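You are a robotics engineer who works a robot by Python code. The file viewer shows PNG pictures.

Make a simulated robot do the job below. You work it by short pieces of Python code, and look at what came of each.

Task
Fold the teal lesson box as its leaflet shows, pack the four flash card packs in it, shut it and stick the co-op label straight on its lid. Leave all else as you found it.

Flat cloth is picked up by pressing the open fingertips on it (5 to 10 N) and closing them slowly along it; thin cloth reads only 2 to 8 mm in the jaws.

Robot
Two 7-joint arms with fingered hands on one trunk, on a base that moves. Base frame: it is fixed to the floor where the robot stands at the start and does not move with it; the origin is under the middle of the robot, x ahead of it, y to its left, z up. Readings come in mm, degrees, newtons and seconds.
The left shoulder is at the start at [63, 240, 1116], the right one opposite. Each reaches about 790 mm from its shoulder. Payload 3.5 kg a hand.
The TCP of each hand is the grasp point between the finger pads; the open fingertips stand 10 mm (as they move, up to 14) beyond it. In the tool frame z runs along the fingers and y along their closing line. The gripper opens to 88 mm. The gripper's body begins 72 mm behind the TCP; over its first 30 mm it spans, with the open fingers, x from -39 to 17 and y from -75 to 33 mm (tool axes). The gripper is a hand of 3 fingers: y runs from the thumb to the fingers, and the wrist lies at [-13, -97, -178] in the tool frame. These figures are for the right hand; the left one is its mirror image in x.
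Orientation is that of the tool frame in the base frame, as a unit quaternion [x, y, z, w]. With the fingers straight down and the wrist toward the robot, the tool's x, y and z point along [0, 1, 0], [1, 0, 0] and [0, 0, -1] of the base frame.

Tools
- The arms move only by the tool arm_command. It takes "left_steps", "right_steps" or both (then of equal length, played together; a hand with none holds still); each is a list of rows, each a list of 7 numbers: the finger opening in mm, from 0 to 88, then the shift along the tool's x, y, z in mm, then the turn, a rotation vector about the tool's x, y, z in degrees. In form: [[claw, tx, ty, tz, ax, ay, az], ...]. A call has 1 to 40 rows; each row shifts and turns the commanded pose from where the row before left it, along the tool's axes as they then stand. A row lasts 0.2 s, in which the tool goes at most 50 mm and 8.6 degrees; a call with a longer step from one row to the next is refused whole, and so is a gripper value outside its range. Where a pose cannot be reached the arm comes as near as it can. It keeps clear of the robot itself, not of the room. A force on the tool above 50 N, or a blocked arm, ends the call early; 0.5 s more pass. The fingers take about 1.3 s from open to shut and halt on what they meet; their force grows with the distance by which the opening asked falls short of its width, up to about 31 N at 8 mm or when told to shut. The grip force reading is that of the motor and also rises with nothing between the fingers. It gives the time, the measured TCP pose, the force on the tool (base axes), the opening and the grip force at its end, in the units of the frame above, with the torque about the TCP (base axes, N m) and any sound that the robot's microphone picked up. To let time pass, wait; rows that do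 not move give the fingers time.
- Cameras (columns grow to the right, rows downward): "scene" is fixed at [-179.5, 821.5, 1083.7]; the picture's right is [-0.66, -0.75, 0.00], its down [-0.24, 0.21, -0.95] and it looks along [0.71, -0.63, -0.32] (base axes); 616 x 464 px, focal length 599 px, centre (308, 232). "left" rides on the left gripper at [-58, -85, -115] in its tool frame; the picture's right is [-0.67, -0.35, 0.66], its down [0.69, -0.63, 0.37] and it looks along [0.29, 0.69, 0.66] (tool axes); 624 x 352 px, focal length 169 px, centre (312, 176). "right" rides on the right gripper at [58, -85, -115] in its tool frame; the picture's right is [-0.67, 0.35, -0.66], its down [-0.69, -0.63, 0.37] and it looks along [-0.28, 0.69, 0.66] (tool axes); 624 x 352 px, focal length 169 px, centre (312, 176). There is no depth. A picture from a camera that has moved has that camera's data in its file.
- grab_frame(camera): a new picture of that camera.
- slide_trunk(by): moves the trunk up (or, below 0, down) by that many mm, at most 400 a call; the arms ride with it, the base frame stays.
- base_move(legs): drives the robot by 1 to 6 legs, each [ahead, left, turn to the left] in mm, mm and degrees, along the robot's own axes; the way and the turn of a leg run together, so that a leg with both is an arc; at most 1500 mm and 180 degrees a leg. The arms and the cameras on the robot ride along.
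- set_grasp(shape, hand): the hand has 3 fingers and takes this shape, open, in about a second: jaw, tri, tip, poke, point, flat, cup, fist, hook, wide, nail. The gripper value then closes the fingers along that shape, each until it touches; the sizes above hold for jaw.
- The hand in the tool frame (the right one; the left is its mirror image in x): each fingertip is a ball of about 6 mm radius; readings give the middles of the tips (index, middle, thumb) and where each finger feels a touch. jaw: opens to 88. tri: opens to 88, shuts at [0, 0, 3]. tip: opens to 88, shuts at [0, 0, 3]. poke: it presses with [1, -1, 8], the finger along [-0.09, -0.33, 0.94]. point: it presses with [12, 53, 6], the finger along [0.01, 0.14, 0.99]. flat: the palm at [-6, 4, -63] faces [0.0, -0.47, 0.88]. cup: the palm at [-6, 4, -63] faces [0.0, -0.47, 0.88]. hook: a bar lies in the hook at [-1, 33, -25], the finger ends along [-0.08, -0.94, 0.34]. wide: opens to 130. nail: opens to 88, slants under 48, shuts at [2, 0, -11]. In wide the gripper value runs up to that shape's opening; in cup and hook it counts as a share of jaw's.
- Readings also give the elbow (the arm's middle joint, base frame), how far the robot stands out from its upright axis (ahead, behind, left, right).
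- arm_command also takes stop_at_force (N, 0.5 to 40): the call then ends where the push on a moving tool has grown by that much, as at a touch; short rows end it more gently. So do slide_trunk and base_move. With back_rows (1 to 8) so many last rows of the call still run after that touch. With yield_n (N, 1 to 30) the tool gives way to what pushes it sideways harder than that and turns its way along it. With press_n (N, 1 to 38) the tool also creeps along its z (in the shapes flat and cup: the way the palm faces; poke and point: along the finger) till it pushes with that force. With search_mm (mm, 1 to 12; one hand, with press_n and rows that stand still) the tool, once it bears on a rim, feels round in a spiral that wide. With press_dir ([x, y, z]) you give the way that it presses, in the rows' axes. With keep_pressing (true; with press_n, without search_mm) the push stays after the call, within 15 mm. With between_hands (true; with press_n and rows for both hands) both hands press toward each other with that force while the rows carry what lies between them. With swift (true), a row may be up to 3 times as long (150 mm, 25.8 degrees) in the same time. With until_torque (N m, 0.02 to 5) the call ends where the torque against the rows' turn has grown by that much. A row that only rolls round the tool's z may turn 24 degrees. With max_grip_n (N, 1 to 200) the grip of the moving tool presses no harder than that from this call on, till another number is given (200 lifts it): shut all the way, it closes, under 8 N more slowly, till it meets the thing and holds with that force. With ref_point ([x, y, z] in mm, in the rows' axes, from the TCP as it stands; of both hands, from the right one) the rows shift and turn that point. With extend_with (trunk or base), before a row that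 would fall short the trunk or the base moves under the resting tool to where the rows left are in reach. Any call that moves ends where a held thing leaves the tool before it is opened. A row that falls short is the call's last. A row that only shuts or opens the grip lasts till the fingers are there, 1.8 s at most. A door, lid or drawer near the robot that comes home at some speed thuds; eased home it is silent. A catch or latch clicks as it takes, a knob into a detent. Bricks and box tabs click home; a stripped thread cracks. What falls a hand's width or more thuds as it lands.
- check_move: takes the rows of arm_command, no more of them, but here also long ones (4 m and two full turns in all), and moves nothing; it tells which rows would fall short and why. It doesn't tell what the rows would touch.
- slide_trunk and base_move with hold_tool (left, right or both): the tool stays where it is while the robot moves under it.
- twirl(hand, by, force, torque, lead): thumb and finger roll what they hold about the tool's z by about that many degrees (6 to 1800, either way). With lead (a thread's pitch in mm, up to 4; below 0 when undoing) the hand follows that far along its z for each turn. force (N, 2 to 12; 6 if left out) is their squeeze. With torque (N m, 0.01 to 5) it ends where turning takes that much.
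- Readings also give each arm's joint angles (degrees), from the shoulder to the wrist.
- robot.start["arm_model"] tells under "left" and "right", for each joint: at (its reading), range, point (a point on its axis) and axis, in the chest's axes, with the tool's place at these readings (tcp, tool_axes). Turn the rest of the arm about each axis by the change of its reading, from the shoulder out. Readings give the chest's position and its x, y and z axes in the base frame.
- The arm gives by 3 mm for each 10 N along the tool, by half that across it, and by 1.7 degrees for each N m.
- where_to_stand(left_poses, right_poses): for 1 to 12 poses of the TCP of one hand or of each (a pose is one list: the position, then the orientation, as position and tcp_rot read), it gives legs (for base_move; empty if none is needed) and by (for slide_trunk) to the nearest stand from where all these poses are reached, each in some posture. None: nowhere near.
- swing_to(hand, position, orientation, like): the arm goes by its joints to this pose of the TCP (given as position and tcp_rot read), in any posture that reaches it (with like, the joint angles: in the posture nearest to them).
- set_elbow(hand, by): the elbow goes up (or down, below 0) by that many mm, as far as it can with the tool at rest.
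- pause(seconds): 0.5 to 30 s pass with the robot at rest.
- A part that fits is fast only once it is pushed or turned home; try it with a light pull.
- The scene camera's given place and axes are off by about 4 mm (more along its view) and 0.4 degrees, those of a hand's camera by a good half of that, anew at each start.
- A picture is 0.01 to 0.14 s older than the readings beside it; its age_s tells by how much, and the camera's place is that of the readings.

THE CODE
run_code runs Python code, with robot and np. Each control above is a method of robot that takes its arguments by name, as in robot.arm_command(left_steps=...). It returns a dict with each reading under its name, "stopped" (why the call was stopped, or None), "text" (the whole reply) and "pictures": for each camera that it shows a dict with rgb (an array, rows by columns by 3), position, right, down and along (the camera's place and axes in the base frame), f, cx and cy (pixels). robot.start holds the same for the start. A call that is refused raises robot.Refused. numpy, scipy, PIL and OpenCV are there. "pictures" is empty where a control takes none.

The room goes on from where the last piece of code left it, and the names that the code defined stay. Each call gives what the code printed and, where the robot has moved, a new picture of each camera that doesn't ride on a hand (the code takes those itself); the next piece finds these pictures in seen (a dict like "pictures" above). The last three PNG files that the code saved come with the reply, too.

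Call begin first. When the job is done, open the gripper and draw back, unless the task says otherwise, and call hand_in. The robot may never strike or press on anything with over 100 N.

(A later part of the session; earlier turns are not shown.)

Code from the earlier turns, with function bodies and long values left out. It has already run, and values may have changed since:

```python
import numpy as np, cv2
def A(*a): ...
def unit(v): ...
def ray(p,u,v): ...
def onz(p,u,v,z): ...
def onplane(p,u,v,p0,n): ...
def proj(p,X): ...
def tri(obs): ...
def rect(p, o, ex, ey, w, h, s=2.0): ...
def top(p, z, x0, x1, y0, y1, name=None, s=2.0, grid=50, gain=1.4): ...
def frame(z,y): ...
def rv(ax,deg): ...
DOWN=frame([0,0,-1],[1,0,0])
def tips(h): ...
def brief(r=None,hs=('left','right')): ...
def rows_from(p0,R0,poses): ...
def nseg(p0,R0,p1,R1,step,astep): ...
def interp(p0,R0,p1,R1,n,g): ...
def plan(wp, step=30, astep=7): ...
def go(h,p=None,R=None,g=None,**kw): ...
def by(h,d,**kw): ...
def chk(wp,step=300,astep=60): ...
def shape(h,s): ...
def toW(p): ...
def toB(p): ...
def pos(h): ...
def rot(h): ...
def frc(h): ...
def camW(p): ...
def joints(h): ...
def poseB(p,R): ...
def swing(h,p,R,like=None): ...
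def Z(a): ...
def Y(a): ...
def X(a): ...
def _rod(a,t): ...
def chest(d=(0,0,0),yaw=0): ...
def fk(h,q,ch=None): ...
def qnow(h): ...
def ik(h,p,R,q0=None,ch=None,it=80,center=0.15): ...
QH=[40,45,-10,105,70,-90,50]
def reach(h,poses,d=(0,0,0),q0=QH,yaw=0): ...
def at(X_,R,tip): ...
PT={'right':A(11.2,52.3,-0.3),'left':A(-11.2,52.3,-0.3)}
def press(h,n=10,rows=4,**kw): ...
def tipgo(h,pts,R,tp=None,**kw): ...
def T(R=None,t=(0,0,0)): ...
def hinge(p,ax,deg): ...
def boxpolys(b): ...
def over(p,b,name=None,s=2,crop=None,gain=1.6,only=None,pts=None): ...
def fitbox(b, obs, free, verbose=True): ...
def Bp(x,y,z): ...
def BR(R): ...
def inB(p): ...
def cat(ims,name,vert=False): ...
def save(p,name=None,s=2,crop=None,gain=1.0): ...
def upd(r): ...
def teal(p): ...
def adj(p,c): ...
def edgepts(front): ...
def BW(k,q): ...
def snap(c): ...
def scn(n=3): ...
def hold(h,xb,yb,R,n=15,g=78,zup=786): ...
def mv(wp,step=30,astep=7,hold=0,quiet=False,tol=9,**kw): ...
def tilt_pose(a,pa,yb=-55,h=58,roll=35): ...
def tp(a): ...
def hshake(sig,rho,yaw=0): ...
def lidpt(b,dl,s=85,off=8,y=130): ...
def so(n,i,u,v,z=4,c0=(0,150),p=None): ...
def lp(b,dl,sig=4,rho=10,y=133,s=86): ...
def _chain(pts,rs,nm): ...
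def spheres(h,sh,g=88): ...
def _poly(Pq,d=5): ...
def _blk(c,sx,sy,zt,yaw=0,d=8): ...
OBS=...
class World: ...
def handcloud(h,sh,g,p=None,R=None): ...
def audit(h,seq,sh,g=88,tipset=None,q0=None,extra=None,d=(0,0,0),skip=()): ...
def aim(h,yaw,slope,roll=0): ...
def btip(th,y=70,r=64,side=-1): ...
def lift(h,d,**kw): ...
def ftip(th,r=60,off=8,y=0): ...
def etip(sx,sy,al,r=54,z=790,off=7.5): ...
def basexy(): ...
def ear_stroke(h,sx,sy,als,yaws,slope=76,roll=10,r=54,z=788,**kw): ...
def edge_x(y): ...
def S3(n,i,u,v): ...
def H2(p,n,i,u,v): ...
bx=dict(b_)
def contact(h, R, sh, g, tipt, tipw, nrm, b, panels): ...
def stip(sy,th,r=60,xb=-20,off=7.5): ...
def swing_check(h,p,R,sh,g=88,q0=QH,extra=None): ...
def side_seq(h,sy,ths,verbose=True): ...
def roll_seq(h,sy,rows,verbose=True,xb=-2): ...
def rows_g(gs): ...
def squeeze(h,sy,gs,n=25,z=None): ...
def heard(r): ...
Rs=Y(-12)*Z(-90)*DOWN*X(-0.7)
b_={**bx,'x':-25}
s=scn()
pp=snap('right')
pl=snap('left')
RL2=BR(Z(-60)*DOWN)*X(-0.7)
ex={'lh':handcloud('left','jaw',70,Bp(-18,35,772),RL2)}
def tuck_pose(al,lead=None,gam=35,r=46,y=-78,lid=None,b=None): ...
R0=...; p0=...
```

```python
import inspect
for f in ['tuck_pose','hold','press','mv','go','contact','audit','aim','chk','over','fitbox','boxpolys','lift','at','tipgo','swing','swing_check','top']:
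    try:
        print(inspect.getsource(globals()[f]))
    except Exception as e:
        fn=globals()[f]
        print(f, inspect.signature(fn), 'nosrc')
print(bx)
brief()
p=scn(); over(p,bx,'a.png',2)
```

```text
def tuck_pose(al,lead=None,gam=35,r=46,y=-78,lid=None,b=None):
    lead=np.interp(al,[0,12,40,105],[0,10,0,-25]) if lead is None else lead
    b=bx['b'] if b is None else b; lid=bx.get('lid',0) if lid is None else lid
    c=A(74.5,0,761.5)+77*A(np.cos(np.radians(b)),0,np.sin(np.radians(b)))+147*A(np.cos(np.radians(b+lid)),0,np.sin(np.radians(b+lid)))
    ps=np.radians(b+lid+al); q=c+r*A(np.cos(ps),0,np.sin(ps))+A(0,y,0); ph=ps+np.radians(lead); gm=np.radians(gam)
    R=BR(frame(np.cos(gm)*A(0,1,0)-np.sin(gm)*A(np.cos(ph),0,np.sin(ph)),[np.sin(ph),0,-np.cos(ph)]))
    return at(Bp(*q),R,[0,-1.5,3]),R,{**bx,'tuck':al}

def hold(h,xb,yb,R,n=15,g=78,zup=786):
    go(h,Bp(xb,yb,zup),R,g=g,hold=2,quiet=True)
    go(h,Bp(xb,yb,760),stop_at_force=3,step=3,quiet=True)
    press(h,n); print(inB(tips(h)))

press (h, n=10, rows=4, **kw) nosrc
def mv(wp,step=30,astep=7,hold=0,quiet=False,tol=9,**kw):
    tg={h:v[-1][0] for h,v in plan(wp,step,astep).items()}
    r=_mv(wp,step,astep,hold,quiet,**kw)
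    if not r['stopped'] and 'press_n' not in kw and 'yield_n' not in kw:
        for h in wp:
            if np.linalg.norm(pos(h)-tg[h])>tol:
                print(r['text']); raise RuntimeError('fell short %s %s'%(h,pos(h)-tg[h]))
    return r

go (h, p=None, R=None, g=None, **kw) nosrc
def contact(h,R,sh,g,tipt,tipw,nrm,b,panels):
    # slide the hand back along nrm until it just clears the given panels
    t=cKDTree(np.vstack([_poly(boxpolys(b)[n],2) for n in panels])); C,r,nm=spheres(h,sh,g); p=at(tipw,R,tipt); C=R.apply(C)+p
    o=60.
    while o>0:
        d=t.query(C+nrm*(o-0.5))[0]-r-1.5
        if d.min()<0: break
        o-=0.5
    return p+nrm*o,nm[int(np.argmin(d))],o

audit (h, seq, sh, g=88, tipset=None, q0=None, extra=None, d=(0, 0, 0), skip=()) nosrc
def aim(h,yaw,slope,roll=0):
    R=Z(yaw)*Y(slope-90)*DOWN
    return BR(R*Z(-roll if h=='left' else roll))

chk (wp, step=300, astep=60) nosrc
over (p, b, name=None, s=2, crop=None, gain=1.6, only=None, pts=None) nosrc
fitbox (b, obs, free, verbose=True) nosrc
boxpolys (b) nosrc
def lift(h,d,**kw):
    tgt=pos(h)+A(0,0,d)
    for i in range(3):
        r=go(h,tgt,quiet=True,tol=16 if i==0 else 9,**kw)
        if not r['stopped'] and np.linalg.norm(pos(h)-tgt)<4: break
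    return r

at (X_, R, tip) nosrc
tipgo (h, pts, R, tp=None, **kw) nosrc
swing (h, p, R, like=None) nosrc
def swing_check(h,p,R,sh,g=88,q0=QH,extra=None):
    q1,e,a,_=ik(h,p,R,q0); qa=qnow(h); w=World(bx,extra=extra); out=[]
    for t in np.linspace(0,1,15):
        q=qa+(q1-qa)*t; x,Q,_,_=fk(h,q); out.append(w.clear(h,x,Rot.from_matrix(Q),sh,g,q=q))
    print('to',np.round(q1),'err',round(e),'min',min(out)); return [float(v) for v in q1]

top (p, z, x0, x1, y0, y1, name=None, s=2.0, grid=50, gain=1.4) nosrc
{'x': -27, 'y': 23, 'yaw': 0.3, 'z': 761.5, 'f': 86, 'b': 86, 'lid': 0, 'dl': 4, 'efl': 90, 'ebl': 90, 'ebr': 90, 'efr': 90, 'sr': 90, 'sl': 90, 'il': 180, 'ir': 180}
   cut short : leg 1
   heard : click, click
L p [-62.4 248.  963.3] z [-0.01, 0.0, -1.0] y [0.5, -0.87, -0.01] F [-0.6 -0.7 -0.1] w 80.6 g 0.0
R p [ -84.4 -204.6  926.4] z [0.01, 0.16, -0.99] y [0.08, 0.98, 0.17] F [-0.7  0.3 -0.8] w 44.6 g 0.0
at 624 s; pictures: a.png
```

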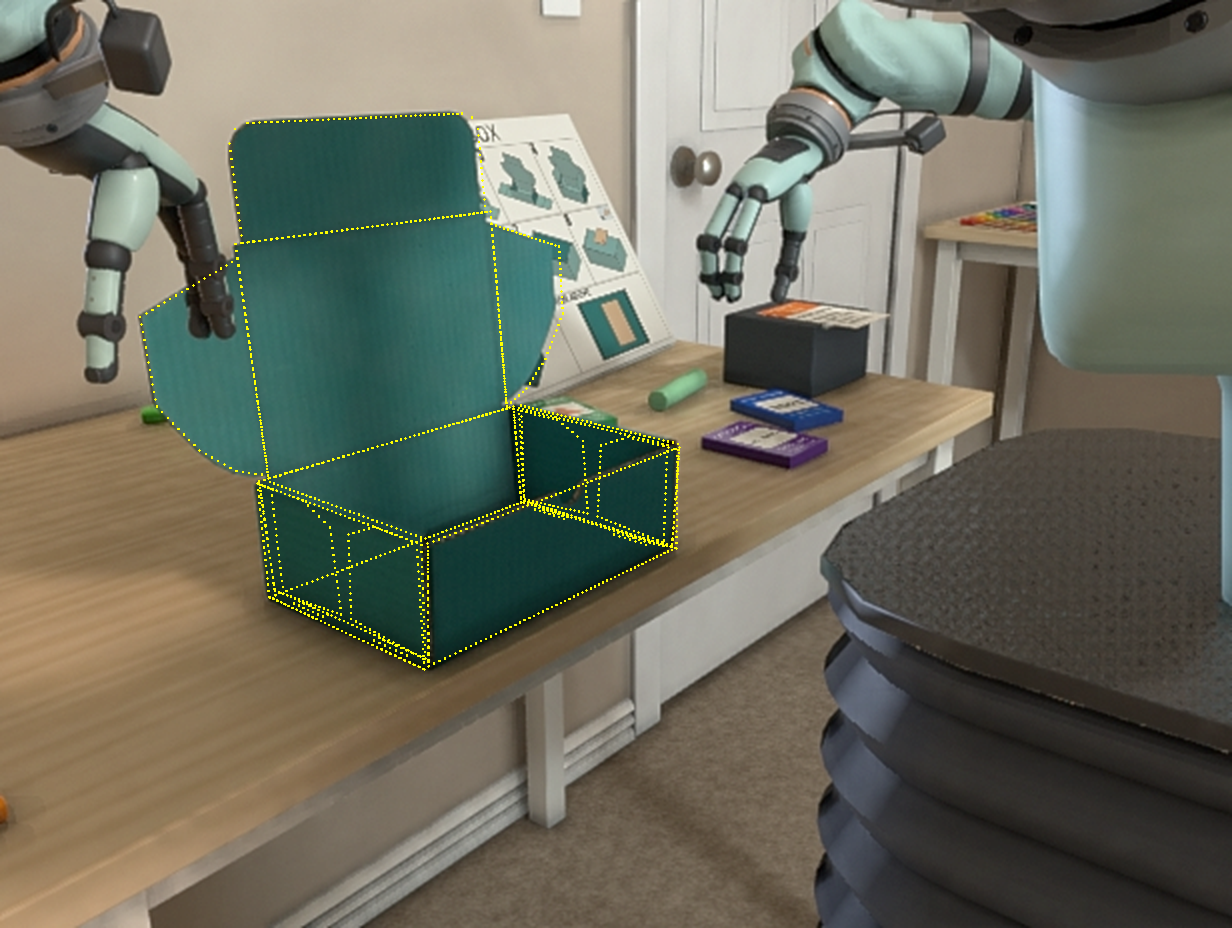

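```python
import os
print(sorted(os.listdir('/workdir'))[:200])
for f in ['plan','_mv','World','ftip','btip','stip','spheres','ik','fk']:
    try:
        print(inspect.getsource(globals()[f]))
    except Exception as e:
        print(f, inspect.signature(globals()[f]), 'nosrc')
print(RL2.as_matrix().round(2), QH, PT, OBS if len(str(OBS))<1500 else type(OBS))
for k,v in boxpolys(bx).items(): print(k, np.round(inB(np.array(v)))[:12].tolist())
```

```text
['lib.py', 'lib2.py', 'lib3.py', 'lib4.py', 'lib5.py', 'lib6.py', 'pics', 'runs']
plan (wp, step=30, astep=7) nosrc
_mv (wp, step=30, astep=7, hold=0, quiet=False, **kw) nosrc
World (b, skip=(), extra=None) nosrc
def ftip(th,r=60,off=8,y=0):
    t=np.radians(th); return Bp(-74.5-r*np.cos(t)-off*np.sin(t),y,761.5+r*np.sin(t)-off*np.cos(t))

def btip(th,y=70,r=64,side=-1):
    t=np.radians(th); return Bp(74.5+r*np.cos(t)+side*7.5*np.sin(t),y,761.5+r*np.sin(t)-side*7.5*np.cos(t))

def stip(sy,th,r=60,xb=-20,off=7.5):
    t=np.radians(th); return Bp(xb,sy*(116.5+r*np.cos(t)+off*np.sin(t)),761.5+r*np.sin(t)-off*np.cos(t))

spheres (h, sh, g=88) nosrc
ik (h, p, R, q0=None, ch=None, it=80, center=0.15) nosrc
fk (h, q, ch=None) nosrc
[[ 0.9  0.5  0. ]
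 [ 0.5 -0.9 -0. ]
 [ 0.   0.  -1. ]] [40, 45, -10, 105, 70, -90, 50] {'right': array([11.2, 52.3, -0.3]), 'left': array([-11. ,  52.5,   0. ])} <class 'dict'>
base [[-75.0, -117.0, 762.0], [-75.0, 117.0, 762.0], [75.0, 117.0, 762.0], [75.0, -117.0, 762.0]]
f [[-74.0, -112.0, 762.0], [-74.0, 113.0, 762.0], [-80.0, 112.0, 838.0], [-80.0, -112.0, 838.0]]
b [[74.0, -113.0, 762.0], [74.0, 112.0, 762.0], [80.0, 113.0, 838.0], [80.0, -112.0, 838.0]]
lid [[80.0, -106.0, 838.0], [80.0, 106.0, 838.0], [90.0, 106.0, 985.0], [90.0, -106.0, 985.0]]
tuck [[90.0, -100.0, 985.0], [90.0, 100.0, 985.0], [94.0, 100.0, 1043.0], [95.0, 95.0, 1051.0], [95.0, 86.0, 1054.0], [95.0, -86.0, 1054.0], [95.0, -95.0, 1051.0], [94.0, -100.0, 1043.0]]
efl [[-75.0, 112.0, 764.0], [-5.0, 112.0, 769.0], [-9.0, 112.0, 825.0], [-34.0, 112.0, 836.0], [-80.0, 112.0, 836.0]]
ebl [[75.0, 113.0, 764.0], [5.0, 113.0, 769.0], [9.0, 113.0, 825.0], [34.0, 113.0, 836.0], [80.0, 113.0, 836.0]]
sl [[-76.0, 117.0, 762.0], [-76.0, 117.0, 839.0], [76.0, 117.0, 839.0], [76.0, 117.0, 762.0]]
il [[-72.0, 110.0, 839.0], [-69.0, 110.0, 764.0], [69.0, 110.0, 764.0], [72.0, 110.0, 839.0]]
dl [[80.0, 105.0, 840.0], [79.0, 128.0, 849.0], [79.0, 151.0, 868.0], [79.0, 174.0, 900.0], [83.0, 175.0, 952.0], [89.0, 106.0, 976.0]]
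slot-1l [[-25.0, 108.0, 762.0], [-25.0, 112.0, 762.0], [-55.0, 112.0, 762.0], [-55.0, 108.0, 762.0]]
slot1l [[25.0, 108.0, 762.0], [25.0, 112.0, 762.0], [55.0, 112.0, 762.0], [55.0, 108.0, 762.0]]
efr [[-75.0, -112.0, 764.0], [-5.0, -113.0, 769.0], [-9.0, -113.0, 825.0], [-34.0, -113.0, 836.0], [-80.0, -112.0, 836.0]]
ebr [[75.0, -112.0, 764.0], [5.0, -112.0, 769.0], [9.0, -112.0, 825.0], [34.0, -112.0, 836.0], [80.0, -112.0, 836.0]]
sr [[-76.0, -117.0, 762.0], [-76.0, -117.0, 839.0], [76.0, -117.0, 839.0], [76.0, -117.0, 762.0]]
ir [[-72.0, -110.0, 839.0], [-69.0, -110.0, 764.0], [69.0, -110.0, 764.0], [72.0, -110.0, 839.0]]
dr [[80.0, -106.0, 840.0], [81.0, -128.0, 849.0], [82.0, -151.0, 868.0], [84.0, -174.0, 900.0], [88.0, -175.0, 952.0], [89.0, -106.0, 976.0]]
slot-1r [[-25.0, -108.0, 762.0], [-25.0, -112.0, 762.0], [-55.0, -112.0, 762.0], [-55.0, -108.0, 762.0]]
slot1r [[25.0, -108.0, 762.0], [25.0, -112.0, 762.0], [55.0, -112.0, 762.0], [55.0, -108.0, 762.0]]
at 624 s; pictures: none, as the robot has not moved
```

View /workdir/runs/start0/leaf.png

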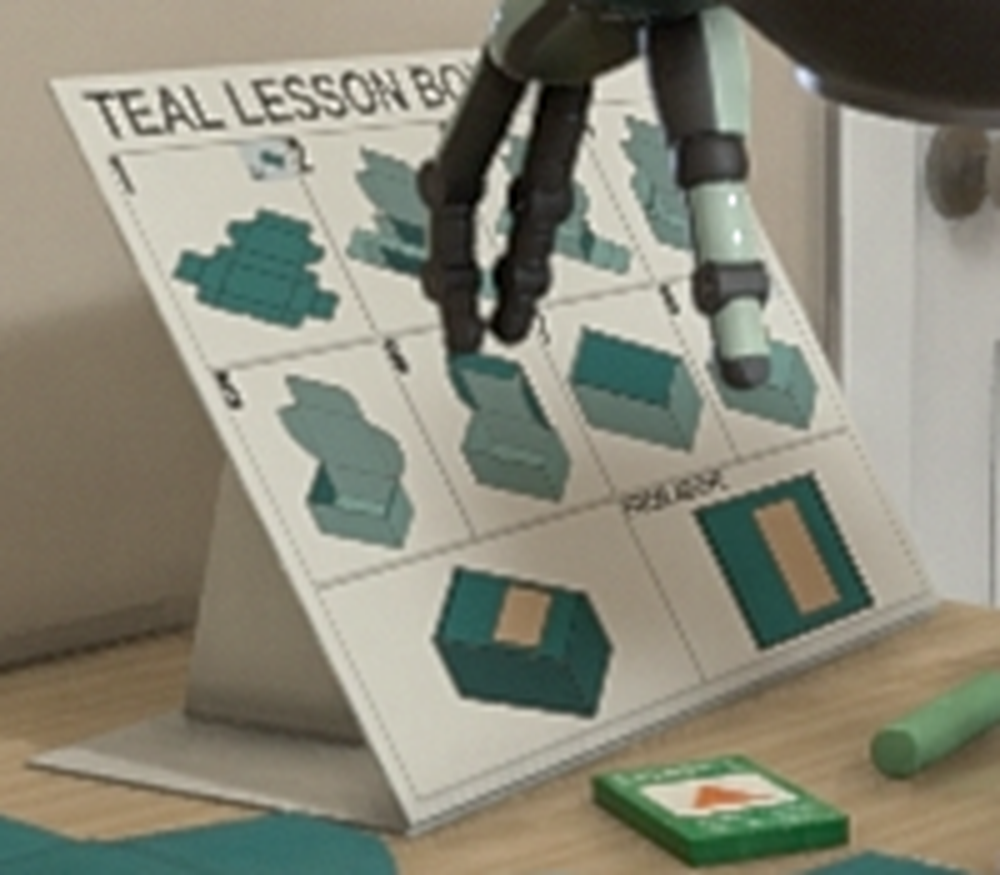

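```python
seq=[(Bp(-18,35,z),RL2,bx) for z in (930,875,820,786,770)]
audit('left',seq,'jaw',70,q0=qnow('left'))
chk({'left':[(s[0],s[1]) for s in seq]})
seq=[tuck_pose(a) for a in (0,12,40,70,90,105)]
p0,R0,_=seq[0]
seq=[(p0-R0.apply([0,0,90]),R0,bx)]+seq
audit('right',seq,'jaw',10,q0=qnow('right'))
chk({'right':[(s[0],s[1]) for s in seq]})
for s in seq: print(s[0], s[1].as_matrix()[:,2].round(2).tolist(), s[1].as_matrix()[:,1].round(2).tolist())
```

```text
[-45  58 930] q [ 73  57 -64 114  89 -62  32] err 0 0 elbz 1113 (67.0, 'middle', 'lid')
[-45  58 875] q [ 62  51 -59 111  81 -63  28] err 0 0 elbz 1054 (45.0, 'thumb', 'il')
[-45  58 820] q [ 53  46 -57 106  75 -62  22] err 0 0 elbz 1008 (27.0, 'thumb', 'il')
[-45  58 786] q [ 48  43 -55 102  72 -60  18] err 0 0 elbz 982 (15.0, 'thumb', 'base')
[-45  58 770] q [ 46  41 -54 100  70 -60  15] err 0 0 elbz 970 (-1.0, 'thumb', 'base')
every row is in reach
left fingertips at the last pose, as now bent (base frame): [[437.0, 390.0, 768.0], [450.0, 397.0, 767.0], [382.0, 468.0, 769.0]]
[  72 -131 1084] q [ 65  63 -39  99 102 -53  78] err 0 0 elbz 1110 (60.0, 'thumb', 'tuck')
[  68  -57 1032] q [ 61  50 -40 100  83 -54  90] err 0 0 elbz 1058 (4.0, 'thumb', 'tuck')
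[  58  -57 1033] q [ 46  40 -26 109  59 -48  77] err 0 0 elbz 979 (4.0, 'thumb', 'tuck')
[  37  -57 1024] q [ 34  35 -23 113  45 -33  60] err 0 0 elbz 930 (4.0, 'thumb', 'tuck')
[  21  -57 1006] q [ 28  34 -27 111  32  -7  41] err 0 0 elbz 910 (4.0, 'thumb', 'tuck')
[ 17 -57 990] q [ 27  34 -31 105  25  14  29] err 0 0 elbz 910 (3.0, 'thumb', 'tuck')
[ 17 -57 978] q [ 29  34 -35  98  18  30  21] err 0 0 elbz 911 (3.0, 'middle', 'tuck')
every row is in reach
right fingertips at the last pose, as now bent (base frame): [[491.0, 328.0, 1006.0], [503.0, 322.0, 1004.0], [481.0, 323.0, 949.0]]
[  72.4 -130.7 1084. ] [-0.04, 0.82, -0.57] [1.0, 0.01, -0.07]
[  68.4  -57.  1032.5] [-0.04, 0.82, -0.57] [1.0, 0.01, -0.07]
[  58.   -57.  1032.6] [0.17, 0.82, -0.55] [0.95, 0.0, 0.31]
[  36.7  -57.1 1024.4] [0.33, 0.82, -0.46] [0.81, 0.0, 0.59]
[  21.   -57.2 1005.9] [0.46, 0.82, -0.33] [0.58, 0.0, 0.81]
[ 16.7 -57.2 990.2] [0.52, 0.82, -0.23] [0.39, 0.0, 0.92]
[ 17.1 -57.2 978. ] [0.55, 0.82, -0.14] [0.24, 0.0, 0.97]
at 624 s; pictures: scene
```

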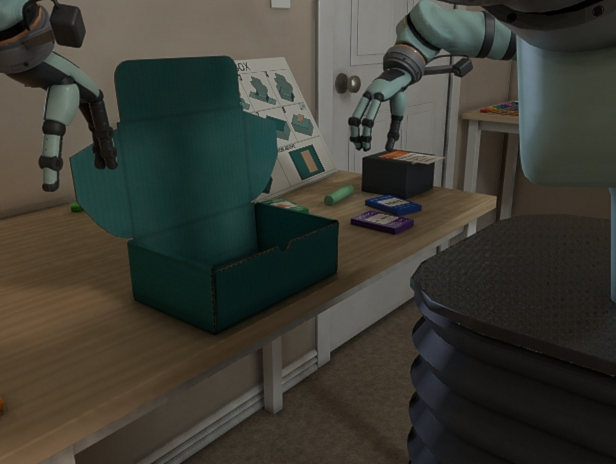

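```python
go('left',Bp(-18,35,935),RL2,g=70,quiet=True)
hold('left',-18,35,RL2,n=14,g=70)
pa=p0-R0.apply([0,0,90])
mv({'right':[(A(-60,-190,1040),rot('right'),45),(pa,R0,45)]},hold=2)
p=scn(); over(p,bx,'a.png',2)
q=snap('right'); over(q,bx,'b.png',2)
```

```text
STOPPED: stopped in row 7 (left hand): the force on the tool changed by as much as was asked; the commanded pose now lies on the row's line, as far along as the tool got
L p [-43.2  57.6 772.7] z [0.0, -0.01, -1.0] y [0.51, -0.86, 0.01] F [ 0.5  0.3 -0.8] w 68.9 g 0.0
   off left [ 2.  -0.3 12.7] 0.0
   left_touch : [None, [9.3, 40.8, 10.0], [-2.1, -46.7, 7.8]]
L p [-44.6  56.7 771.1] z [0.01, -0.02, -1.0] y [0.5, -0.86, 0.02] F [-0.7  2.4 16.2] w 69.2 g 0.1
[[ -1.3  -3.2 767.3]
 [ 10.5   3.9 768.7]
 [-38.8  70.1 768.2]]
   left_touch : [None, [8.9, 42.0, 10.1], [-2.4, -46.7, 8.6]]
R p [  73.1 -132.  1085.1] z [-0.05, 0.82, -0.57] y [1.0, 0.01, -0.07] F [0.1 0.3 0.2] w 44.6 g 0.1
at 636 s; pictures: scene, a.png, b.png
```

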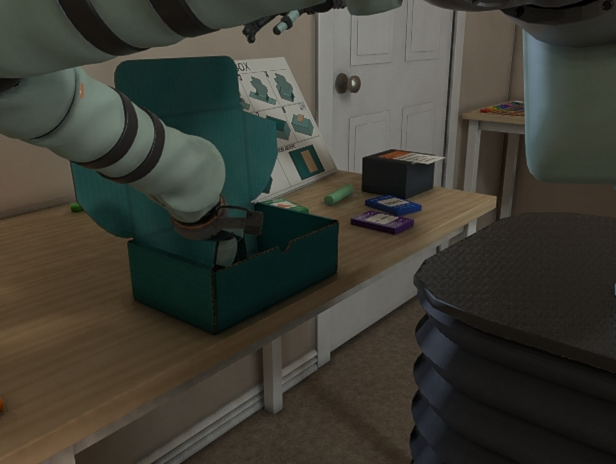

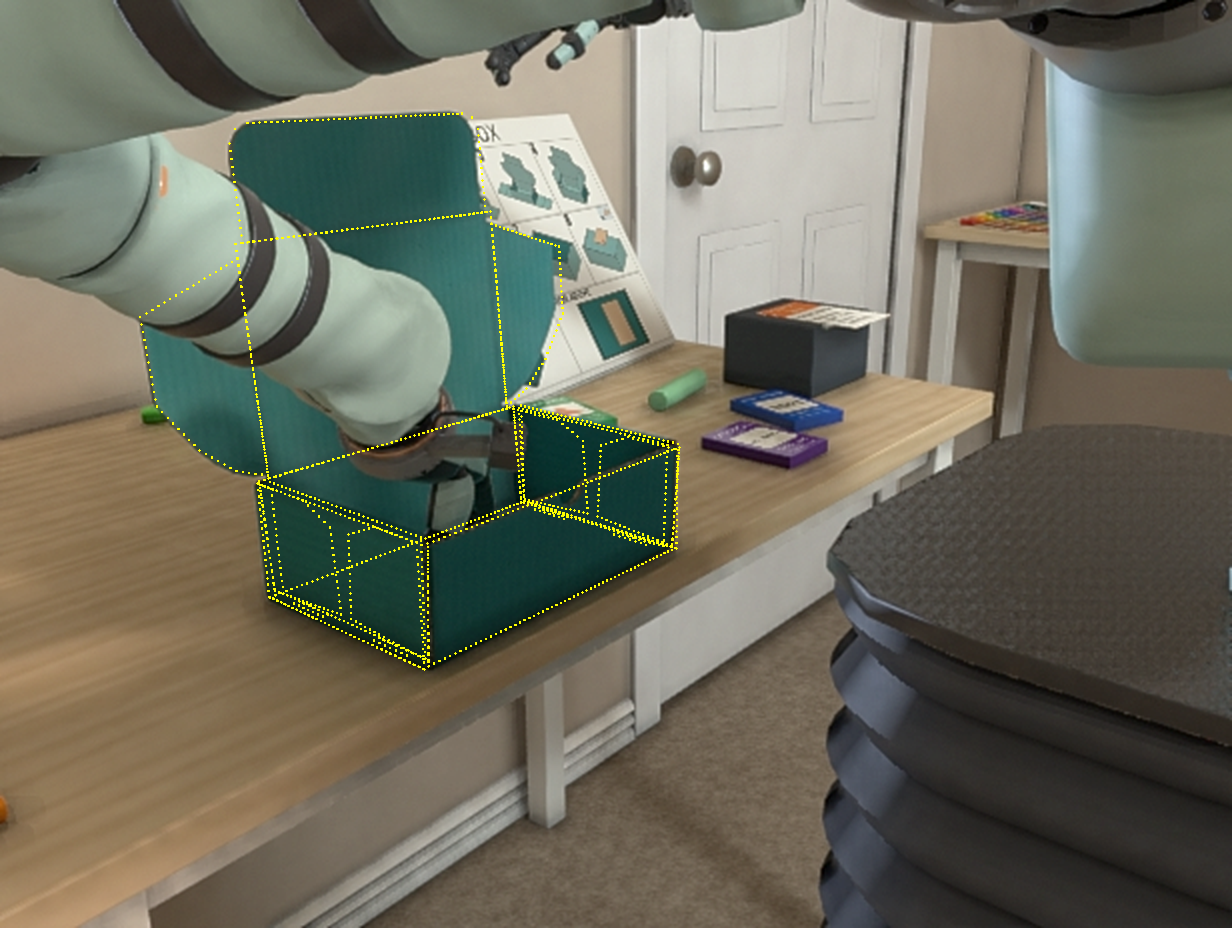

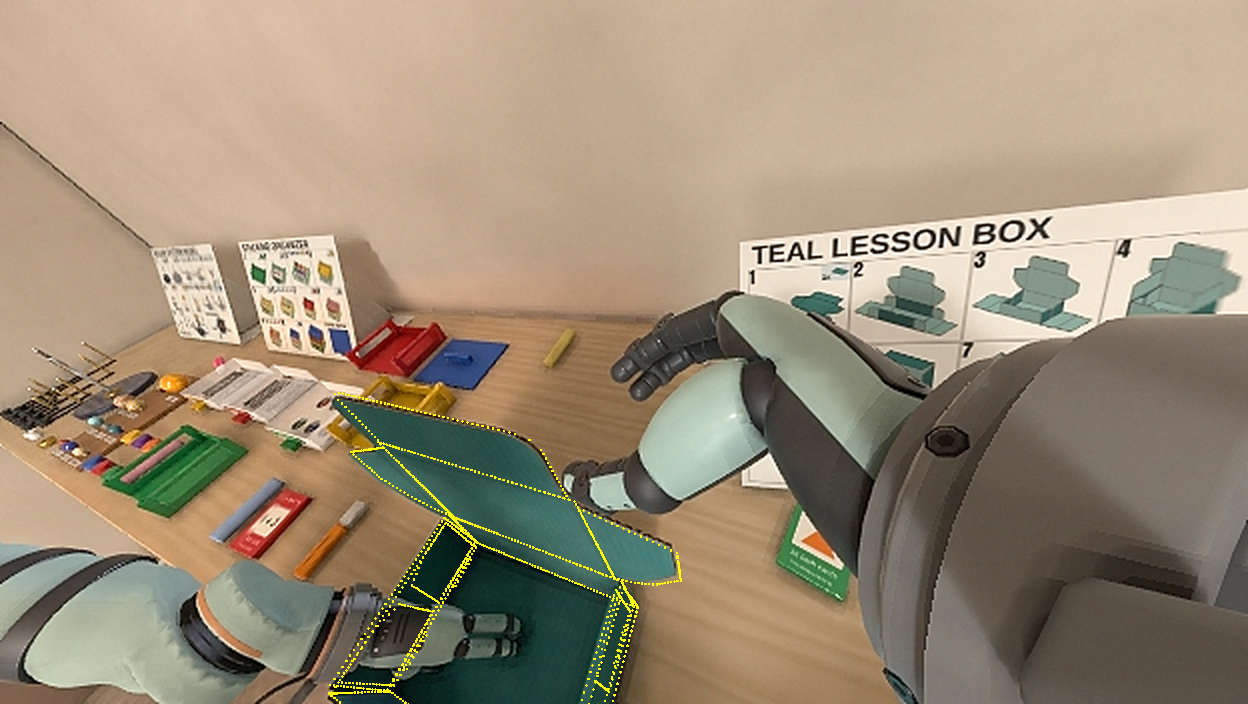

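```python
go('right',p0,R0,g=45,hold=2)
go('right',p0,R0,g=0,max_grip_n=14,hold=3)
for a in (12,40,70):
    p,R,_=tuck_pose(a); go('right',p,R,g=0,step=8,astep=5,hold=2)
p=scn(); over(p,{**bx,'tuck':70},'a.png',2)
q=snap('right'); over(q,{**bx,'tuck':70},'b.png',2)
```

```text
left_touch : [None, [9.1, 42.1, 9.3], [-3.6, -46.6, 7.6]]
R p [  69.   -57.1 1033.6] z [-0.05, 0.82, -0.57] y [1.0, 0.01, -0.07] F [0.7 0.2 0.1] w 44.6 g 0.1
   left_touch : [None, [9.0, 42.7, 10.4], [-2.7, -47.3, 8.8]]
R p [  68.5  -56.3 1033.4] z [-0.04, 0.82, -0.57] y [1.0, 0.0, -0.07] F [ 0.8 -0.3  0.5] w 22.6 g 0.0
   left_touch : [None, [9.3, 41.7, 10.0], [-3.3, -46.2, 8.6]]
   right_touch : [[5.4, -0.8, 3.0], [-8.4, -3.0, 0.8], [-0.3, -5.0, 2.5]]
R p [  56.2  -56.6 1030.1] z [0.17, 0.82, -0.55] y [0.95, 0.0, 0.3] F [-0.3 -0.3 -0.8] w 0.0 g 14.2
   off right [-1.8  0.5 -2.5] 0.4
   left_touch : [None, [9.0, 42.0, 10.4], [-2.5, -47.3, 8.1]]
   right_touch : [[7.9, 0.7, 3.5], [-8.2, -3.1, 0.2], [2.7, -3.3, 2.7]]
R p [  38.   -58.1 1027.1] z [0.33, 0.82, -0.46] y [0.81, 0.01, 0.59] F [-1.3 -0.5  7.9] w 0.0 g 13.8
   off right [ 1.3 -1.   2.7] 0.3
   left_touch : [None, [8.8, 41.9, 10.1], [-2.2, -47.1, 8.1]]
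   right_touch : [[5.5, -0.3, 4.0], [-9.3, 1.5, 3.0], [0.9, -2.8, 1.8]]
R p [  19.1  -57.6 1006.2] z [0.46, 0.82, -0.33] y [0.58, 0.0, 0.81] F [-0.7 -1.8  8.7] w 0.0 g 13.7
at 644 s; pictures: scene, a.png, b.png
```

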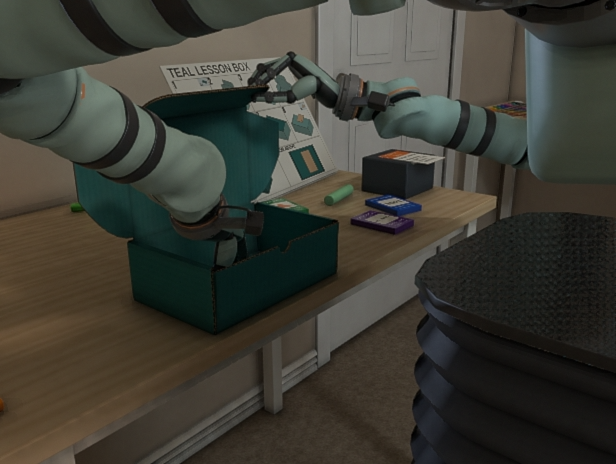

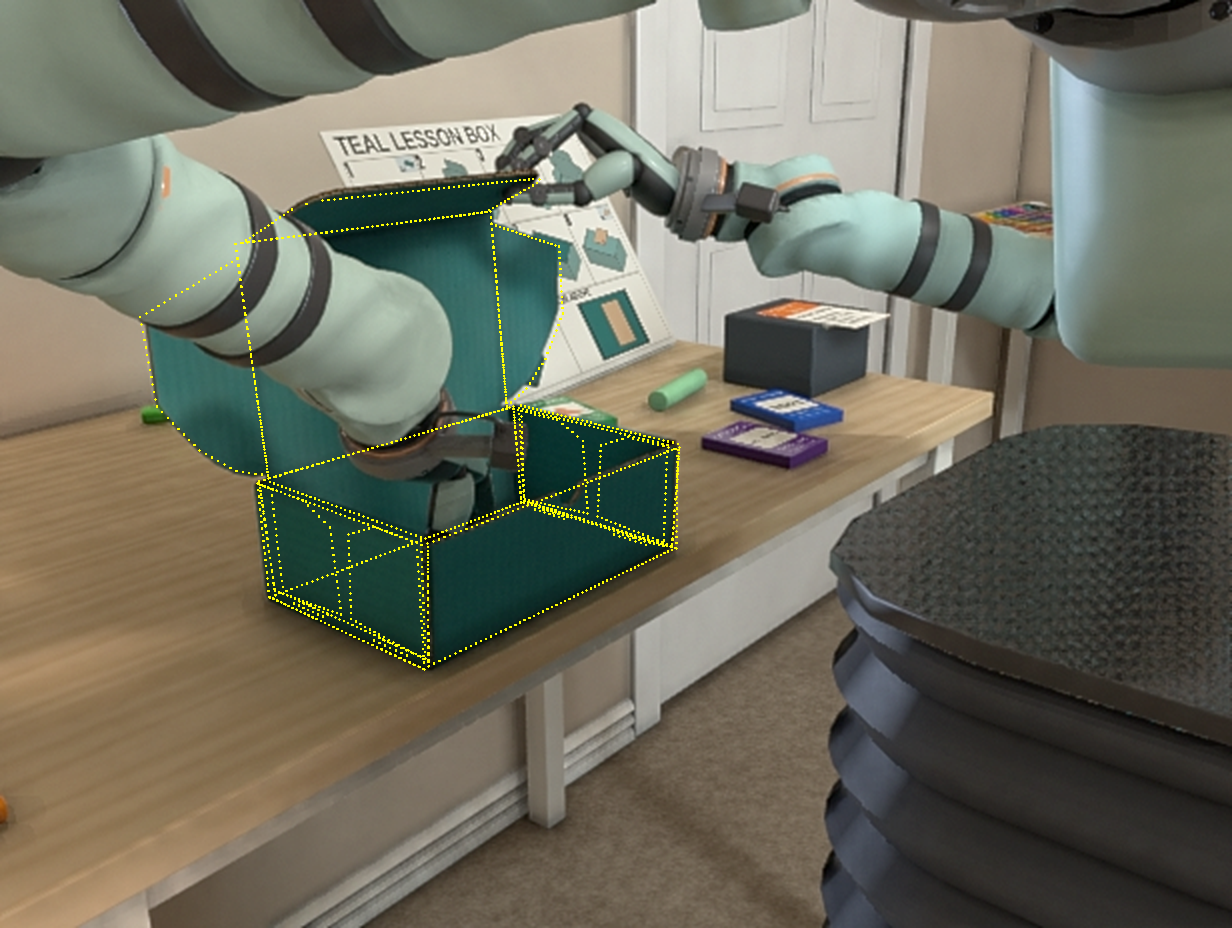

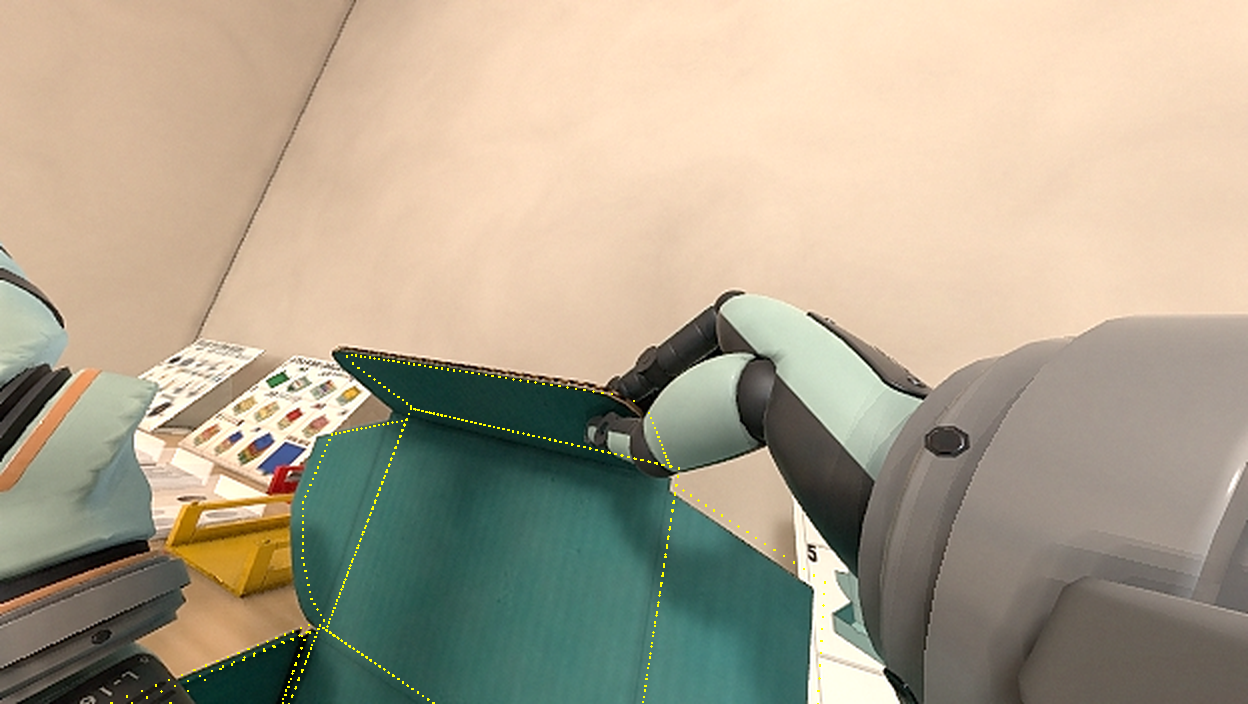

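```python
for a in (85,98):
    p,R,_=tuck_pose(a); go('right',p,R,g=0,step=8,astep=5,hold=2)
p=scn(); over(p,{**bx,'tuck':95},'a.png',3,crop=(60,40,360,260))
q=snap('right'); over(q,{**bx,'tuck':95},'b.png',2)
```

```text
left_touch : [None, [9.0, 42.0, 9.0], [-2.9, -46.8, 7.9]]
   right_touch : [[2.2, -0.2, 4.0], [-9.8, 1.7, 3.4], [0.0, -4.0, 1.3]]
R p [ 17.3 -56.6 993.3] z [0.51, 0.82, -0.26] y [0.44, 0.0, 0.9] F [-1.  -2.4  7.3] w 0.0 g 14.2
   left_touch : [None, [8.5, 41.9, 10.1], [-2.9, -47.0, 8.4]]
   right_touch : [[6.2, -1.7, 4.4], [-11.2, 4.1, 6.3], [0.8, -4.6, 1.2]]
R p [ 14.7 -57.3 982.4] z [0.54, 0.82, -0.18] y [0.31, -0.0, 0.95] F [-0.7 -2.7  6.5] w 0.0 g 14.3
at 646 s; pictures: scene, a.png, b.png
```

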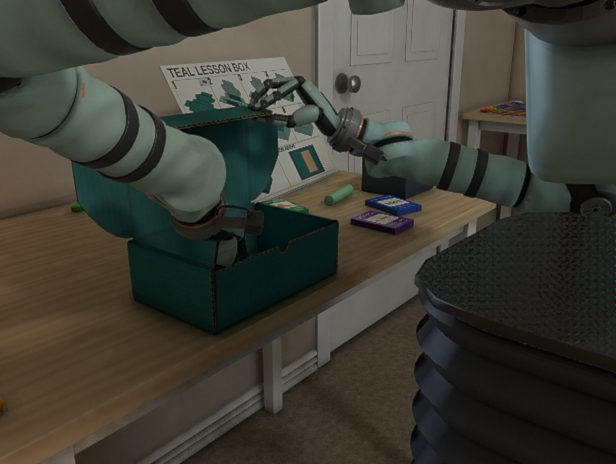

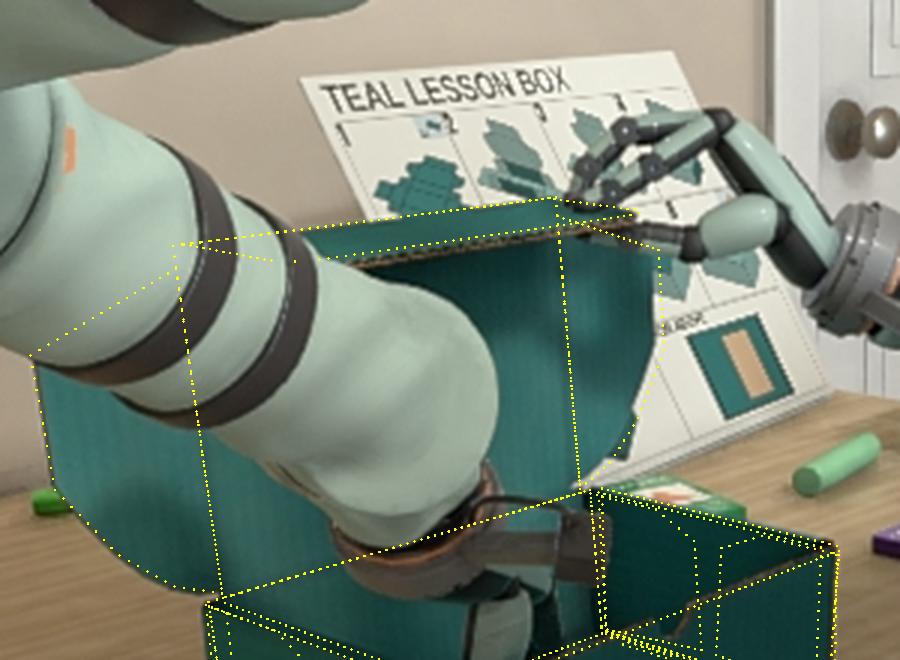

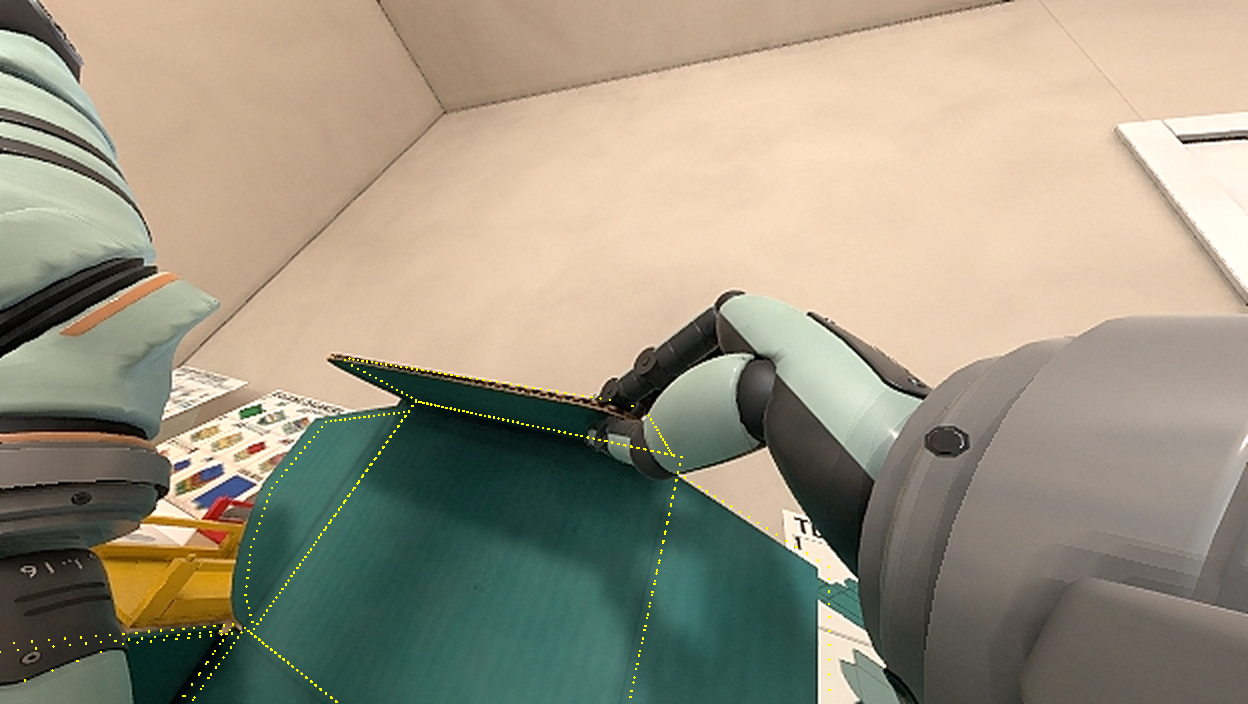

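```python
for a in (80,64):
    p,R,_=tuck_pose(a,lead=-8); go('right',p,R,g=0,step=8,astep=5,hold=1)
go('right',p,R,g=45,hold=4)
go('right',p-R.apply([0,0,90]),R,g=45,hold=1)
bx['tuck']=63
p=scn(); over(p,bx,'a.png',3,crop=(60,40,360,260))
q=snap('right'); over(q,bx,'b.png',2)
```

```text
left_touch : [None, [9.2, 41.9, 10.8], [-3.2, -46.7, 8.1]]
   right_touch : [[7.1, 0.2, 4.3], [-8.6, 1.0, 3.1], [3.0, -2.8, 1.4]]
R p [ 19.8 -58.3 996.6] z [0.53, 0.82, -0.22] y [0.37, 0.0, 0.93] F [-0.2 -3.7  2.3] w 0.0 g 13.4
   off right [ 1.9 -1.1 -1.5] 0.2
   left_touch : [None, [8.6, 41.8, 10.1], [-2.7, -46.6, 8.0]]
   right_touch : [[5.7, -0.4, 3.5], [-8.8, 1.4, 3.0], [3.3, -2.9, 1.8]]
R p [  24.1  -57.  1010. ] z [0.45, 0.82, -0.36] y [0.62, -0.0, 0.78] F [ 0.3 -2.7  0.4] w 0.0 g 13.6
   left_touch : [None, [9.1, 41.4, 9.6], [-2.5, -47.8, 8.3]]
R p [  23.6  -55.7 1010.2] z [0.44, 0.82, -0.35] y [0.62, 0.0, 0.79] F [-0.4  0.2  0. ] w 42.2 g 0.0
   left_touch : [None, [8.3, 41.9, 10.2], [-3.0, -47.2, 8.7]]
R p [ -15.  -128.2 1041.4] z [0.45, 0.82, -0.36] y [0.61, 0.01, 0.79] F [-0.2  0.4 -0.3] w 44.7 g 0.1
   off right [ 2.   2.9 -0.6] 0.4
at 653 s; pictures: scene, a.png, b.png
```

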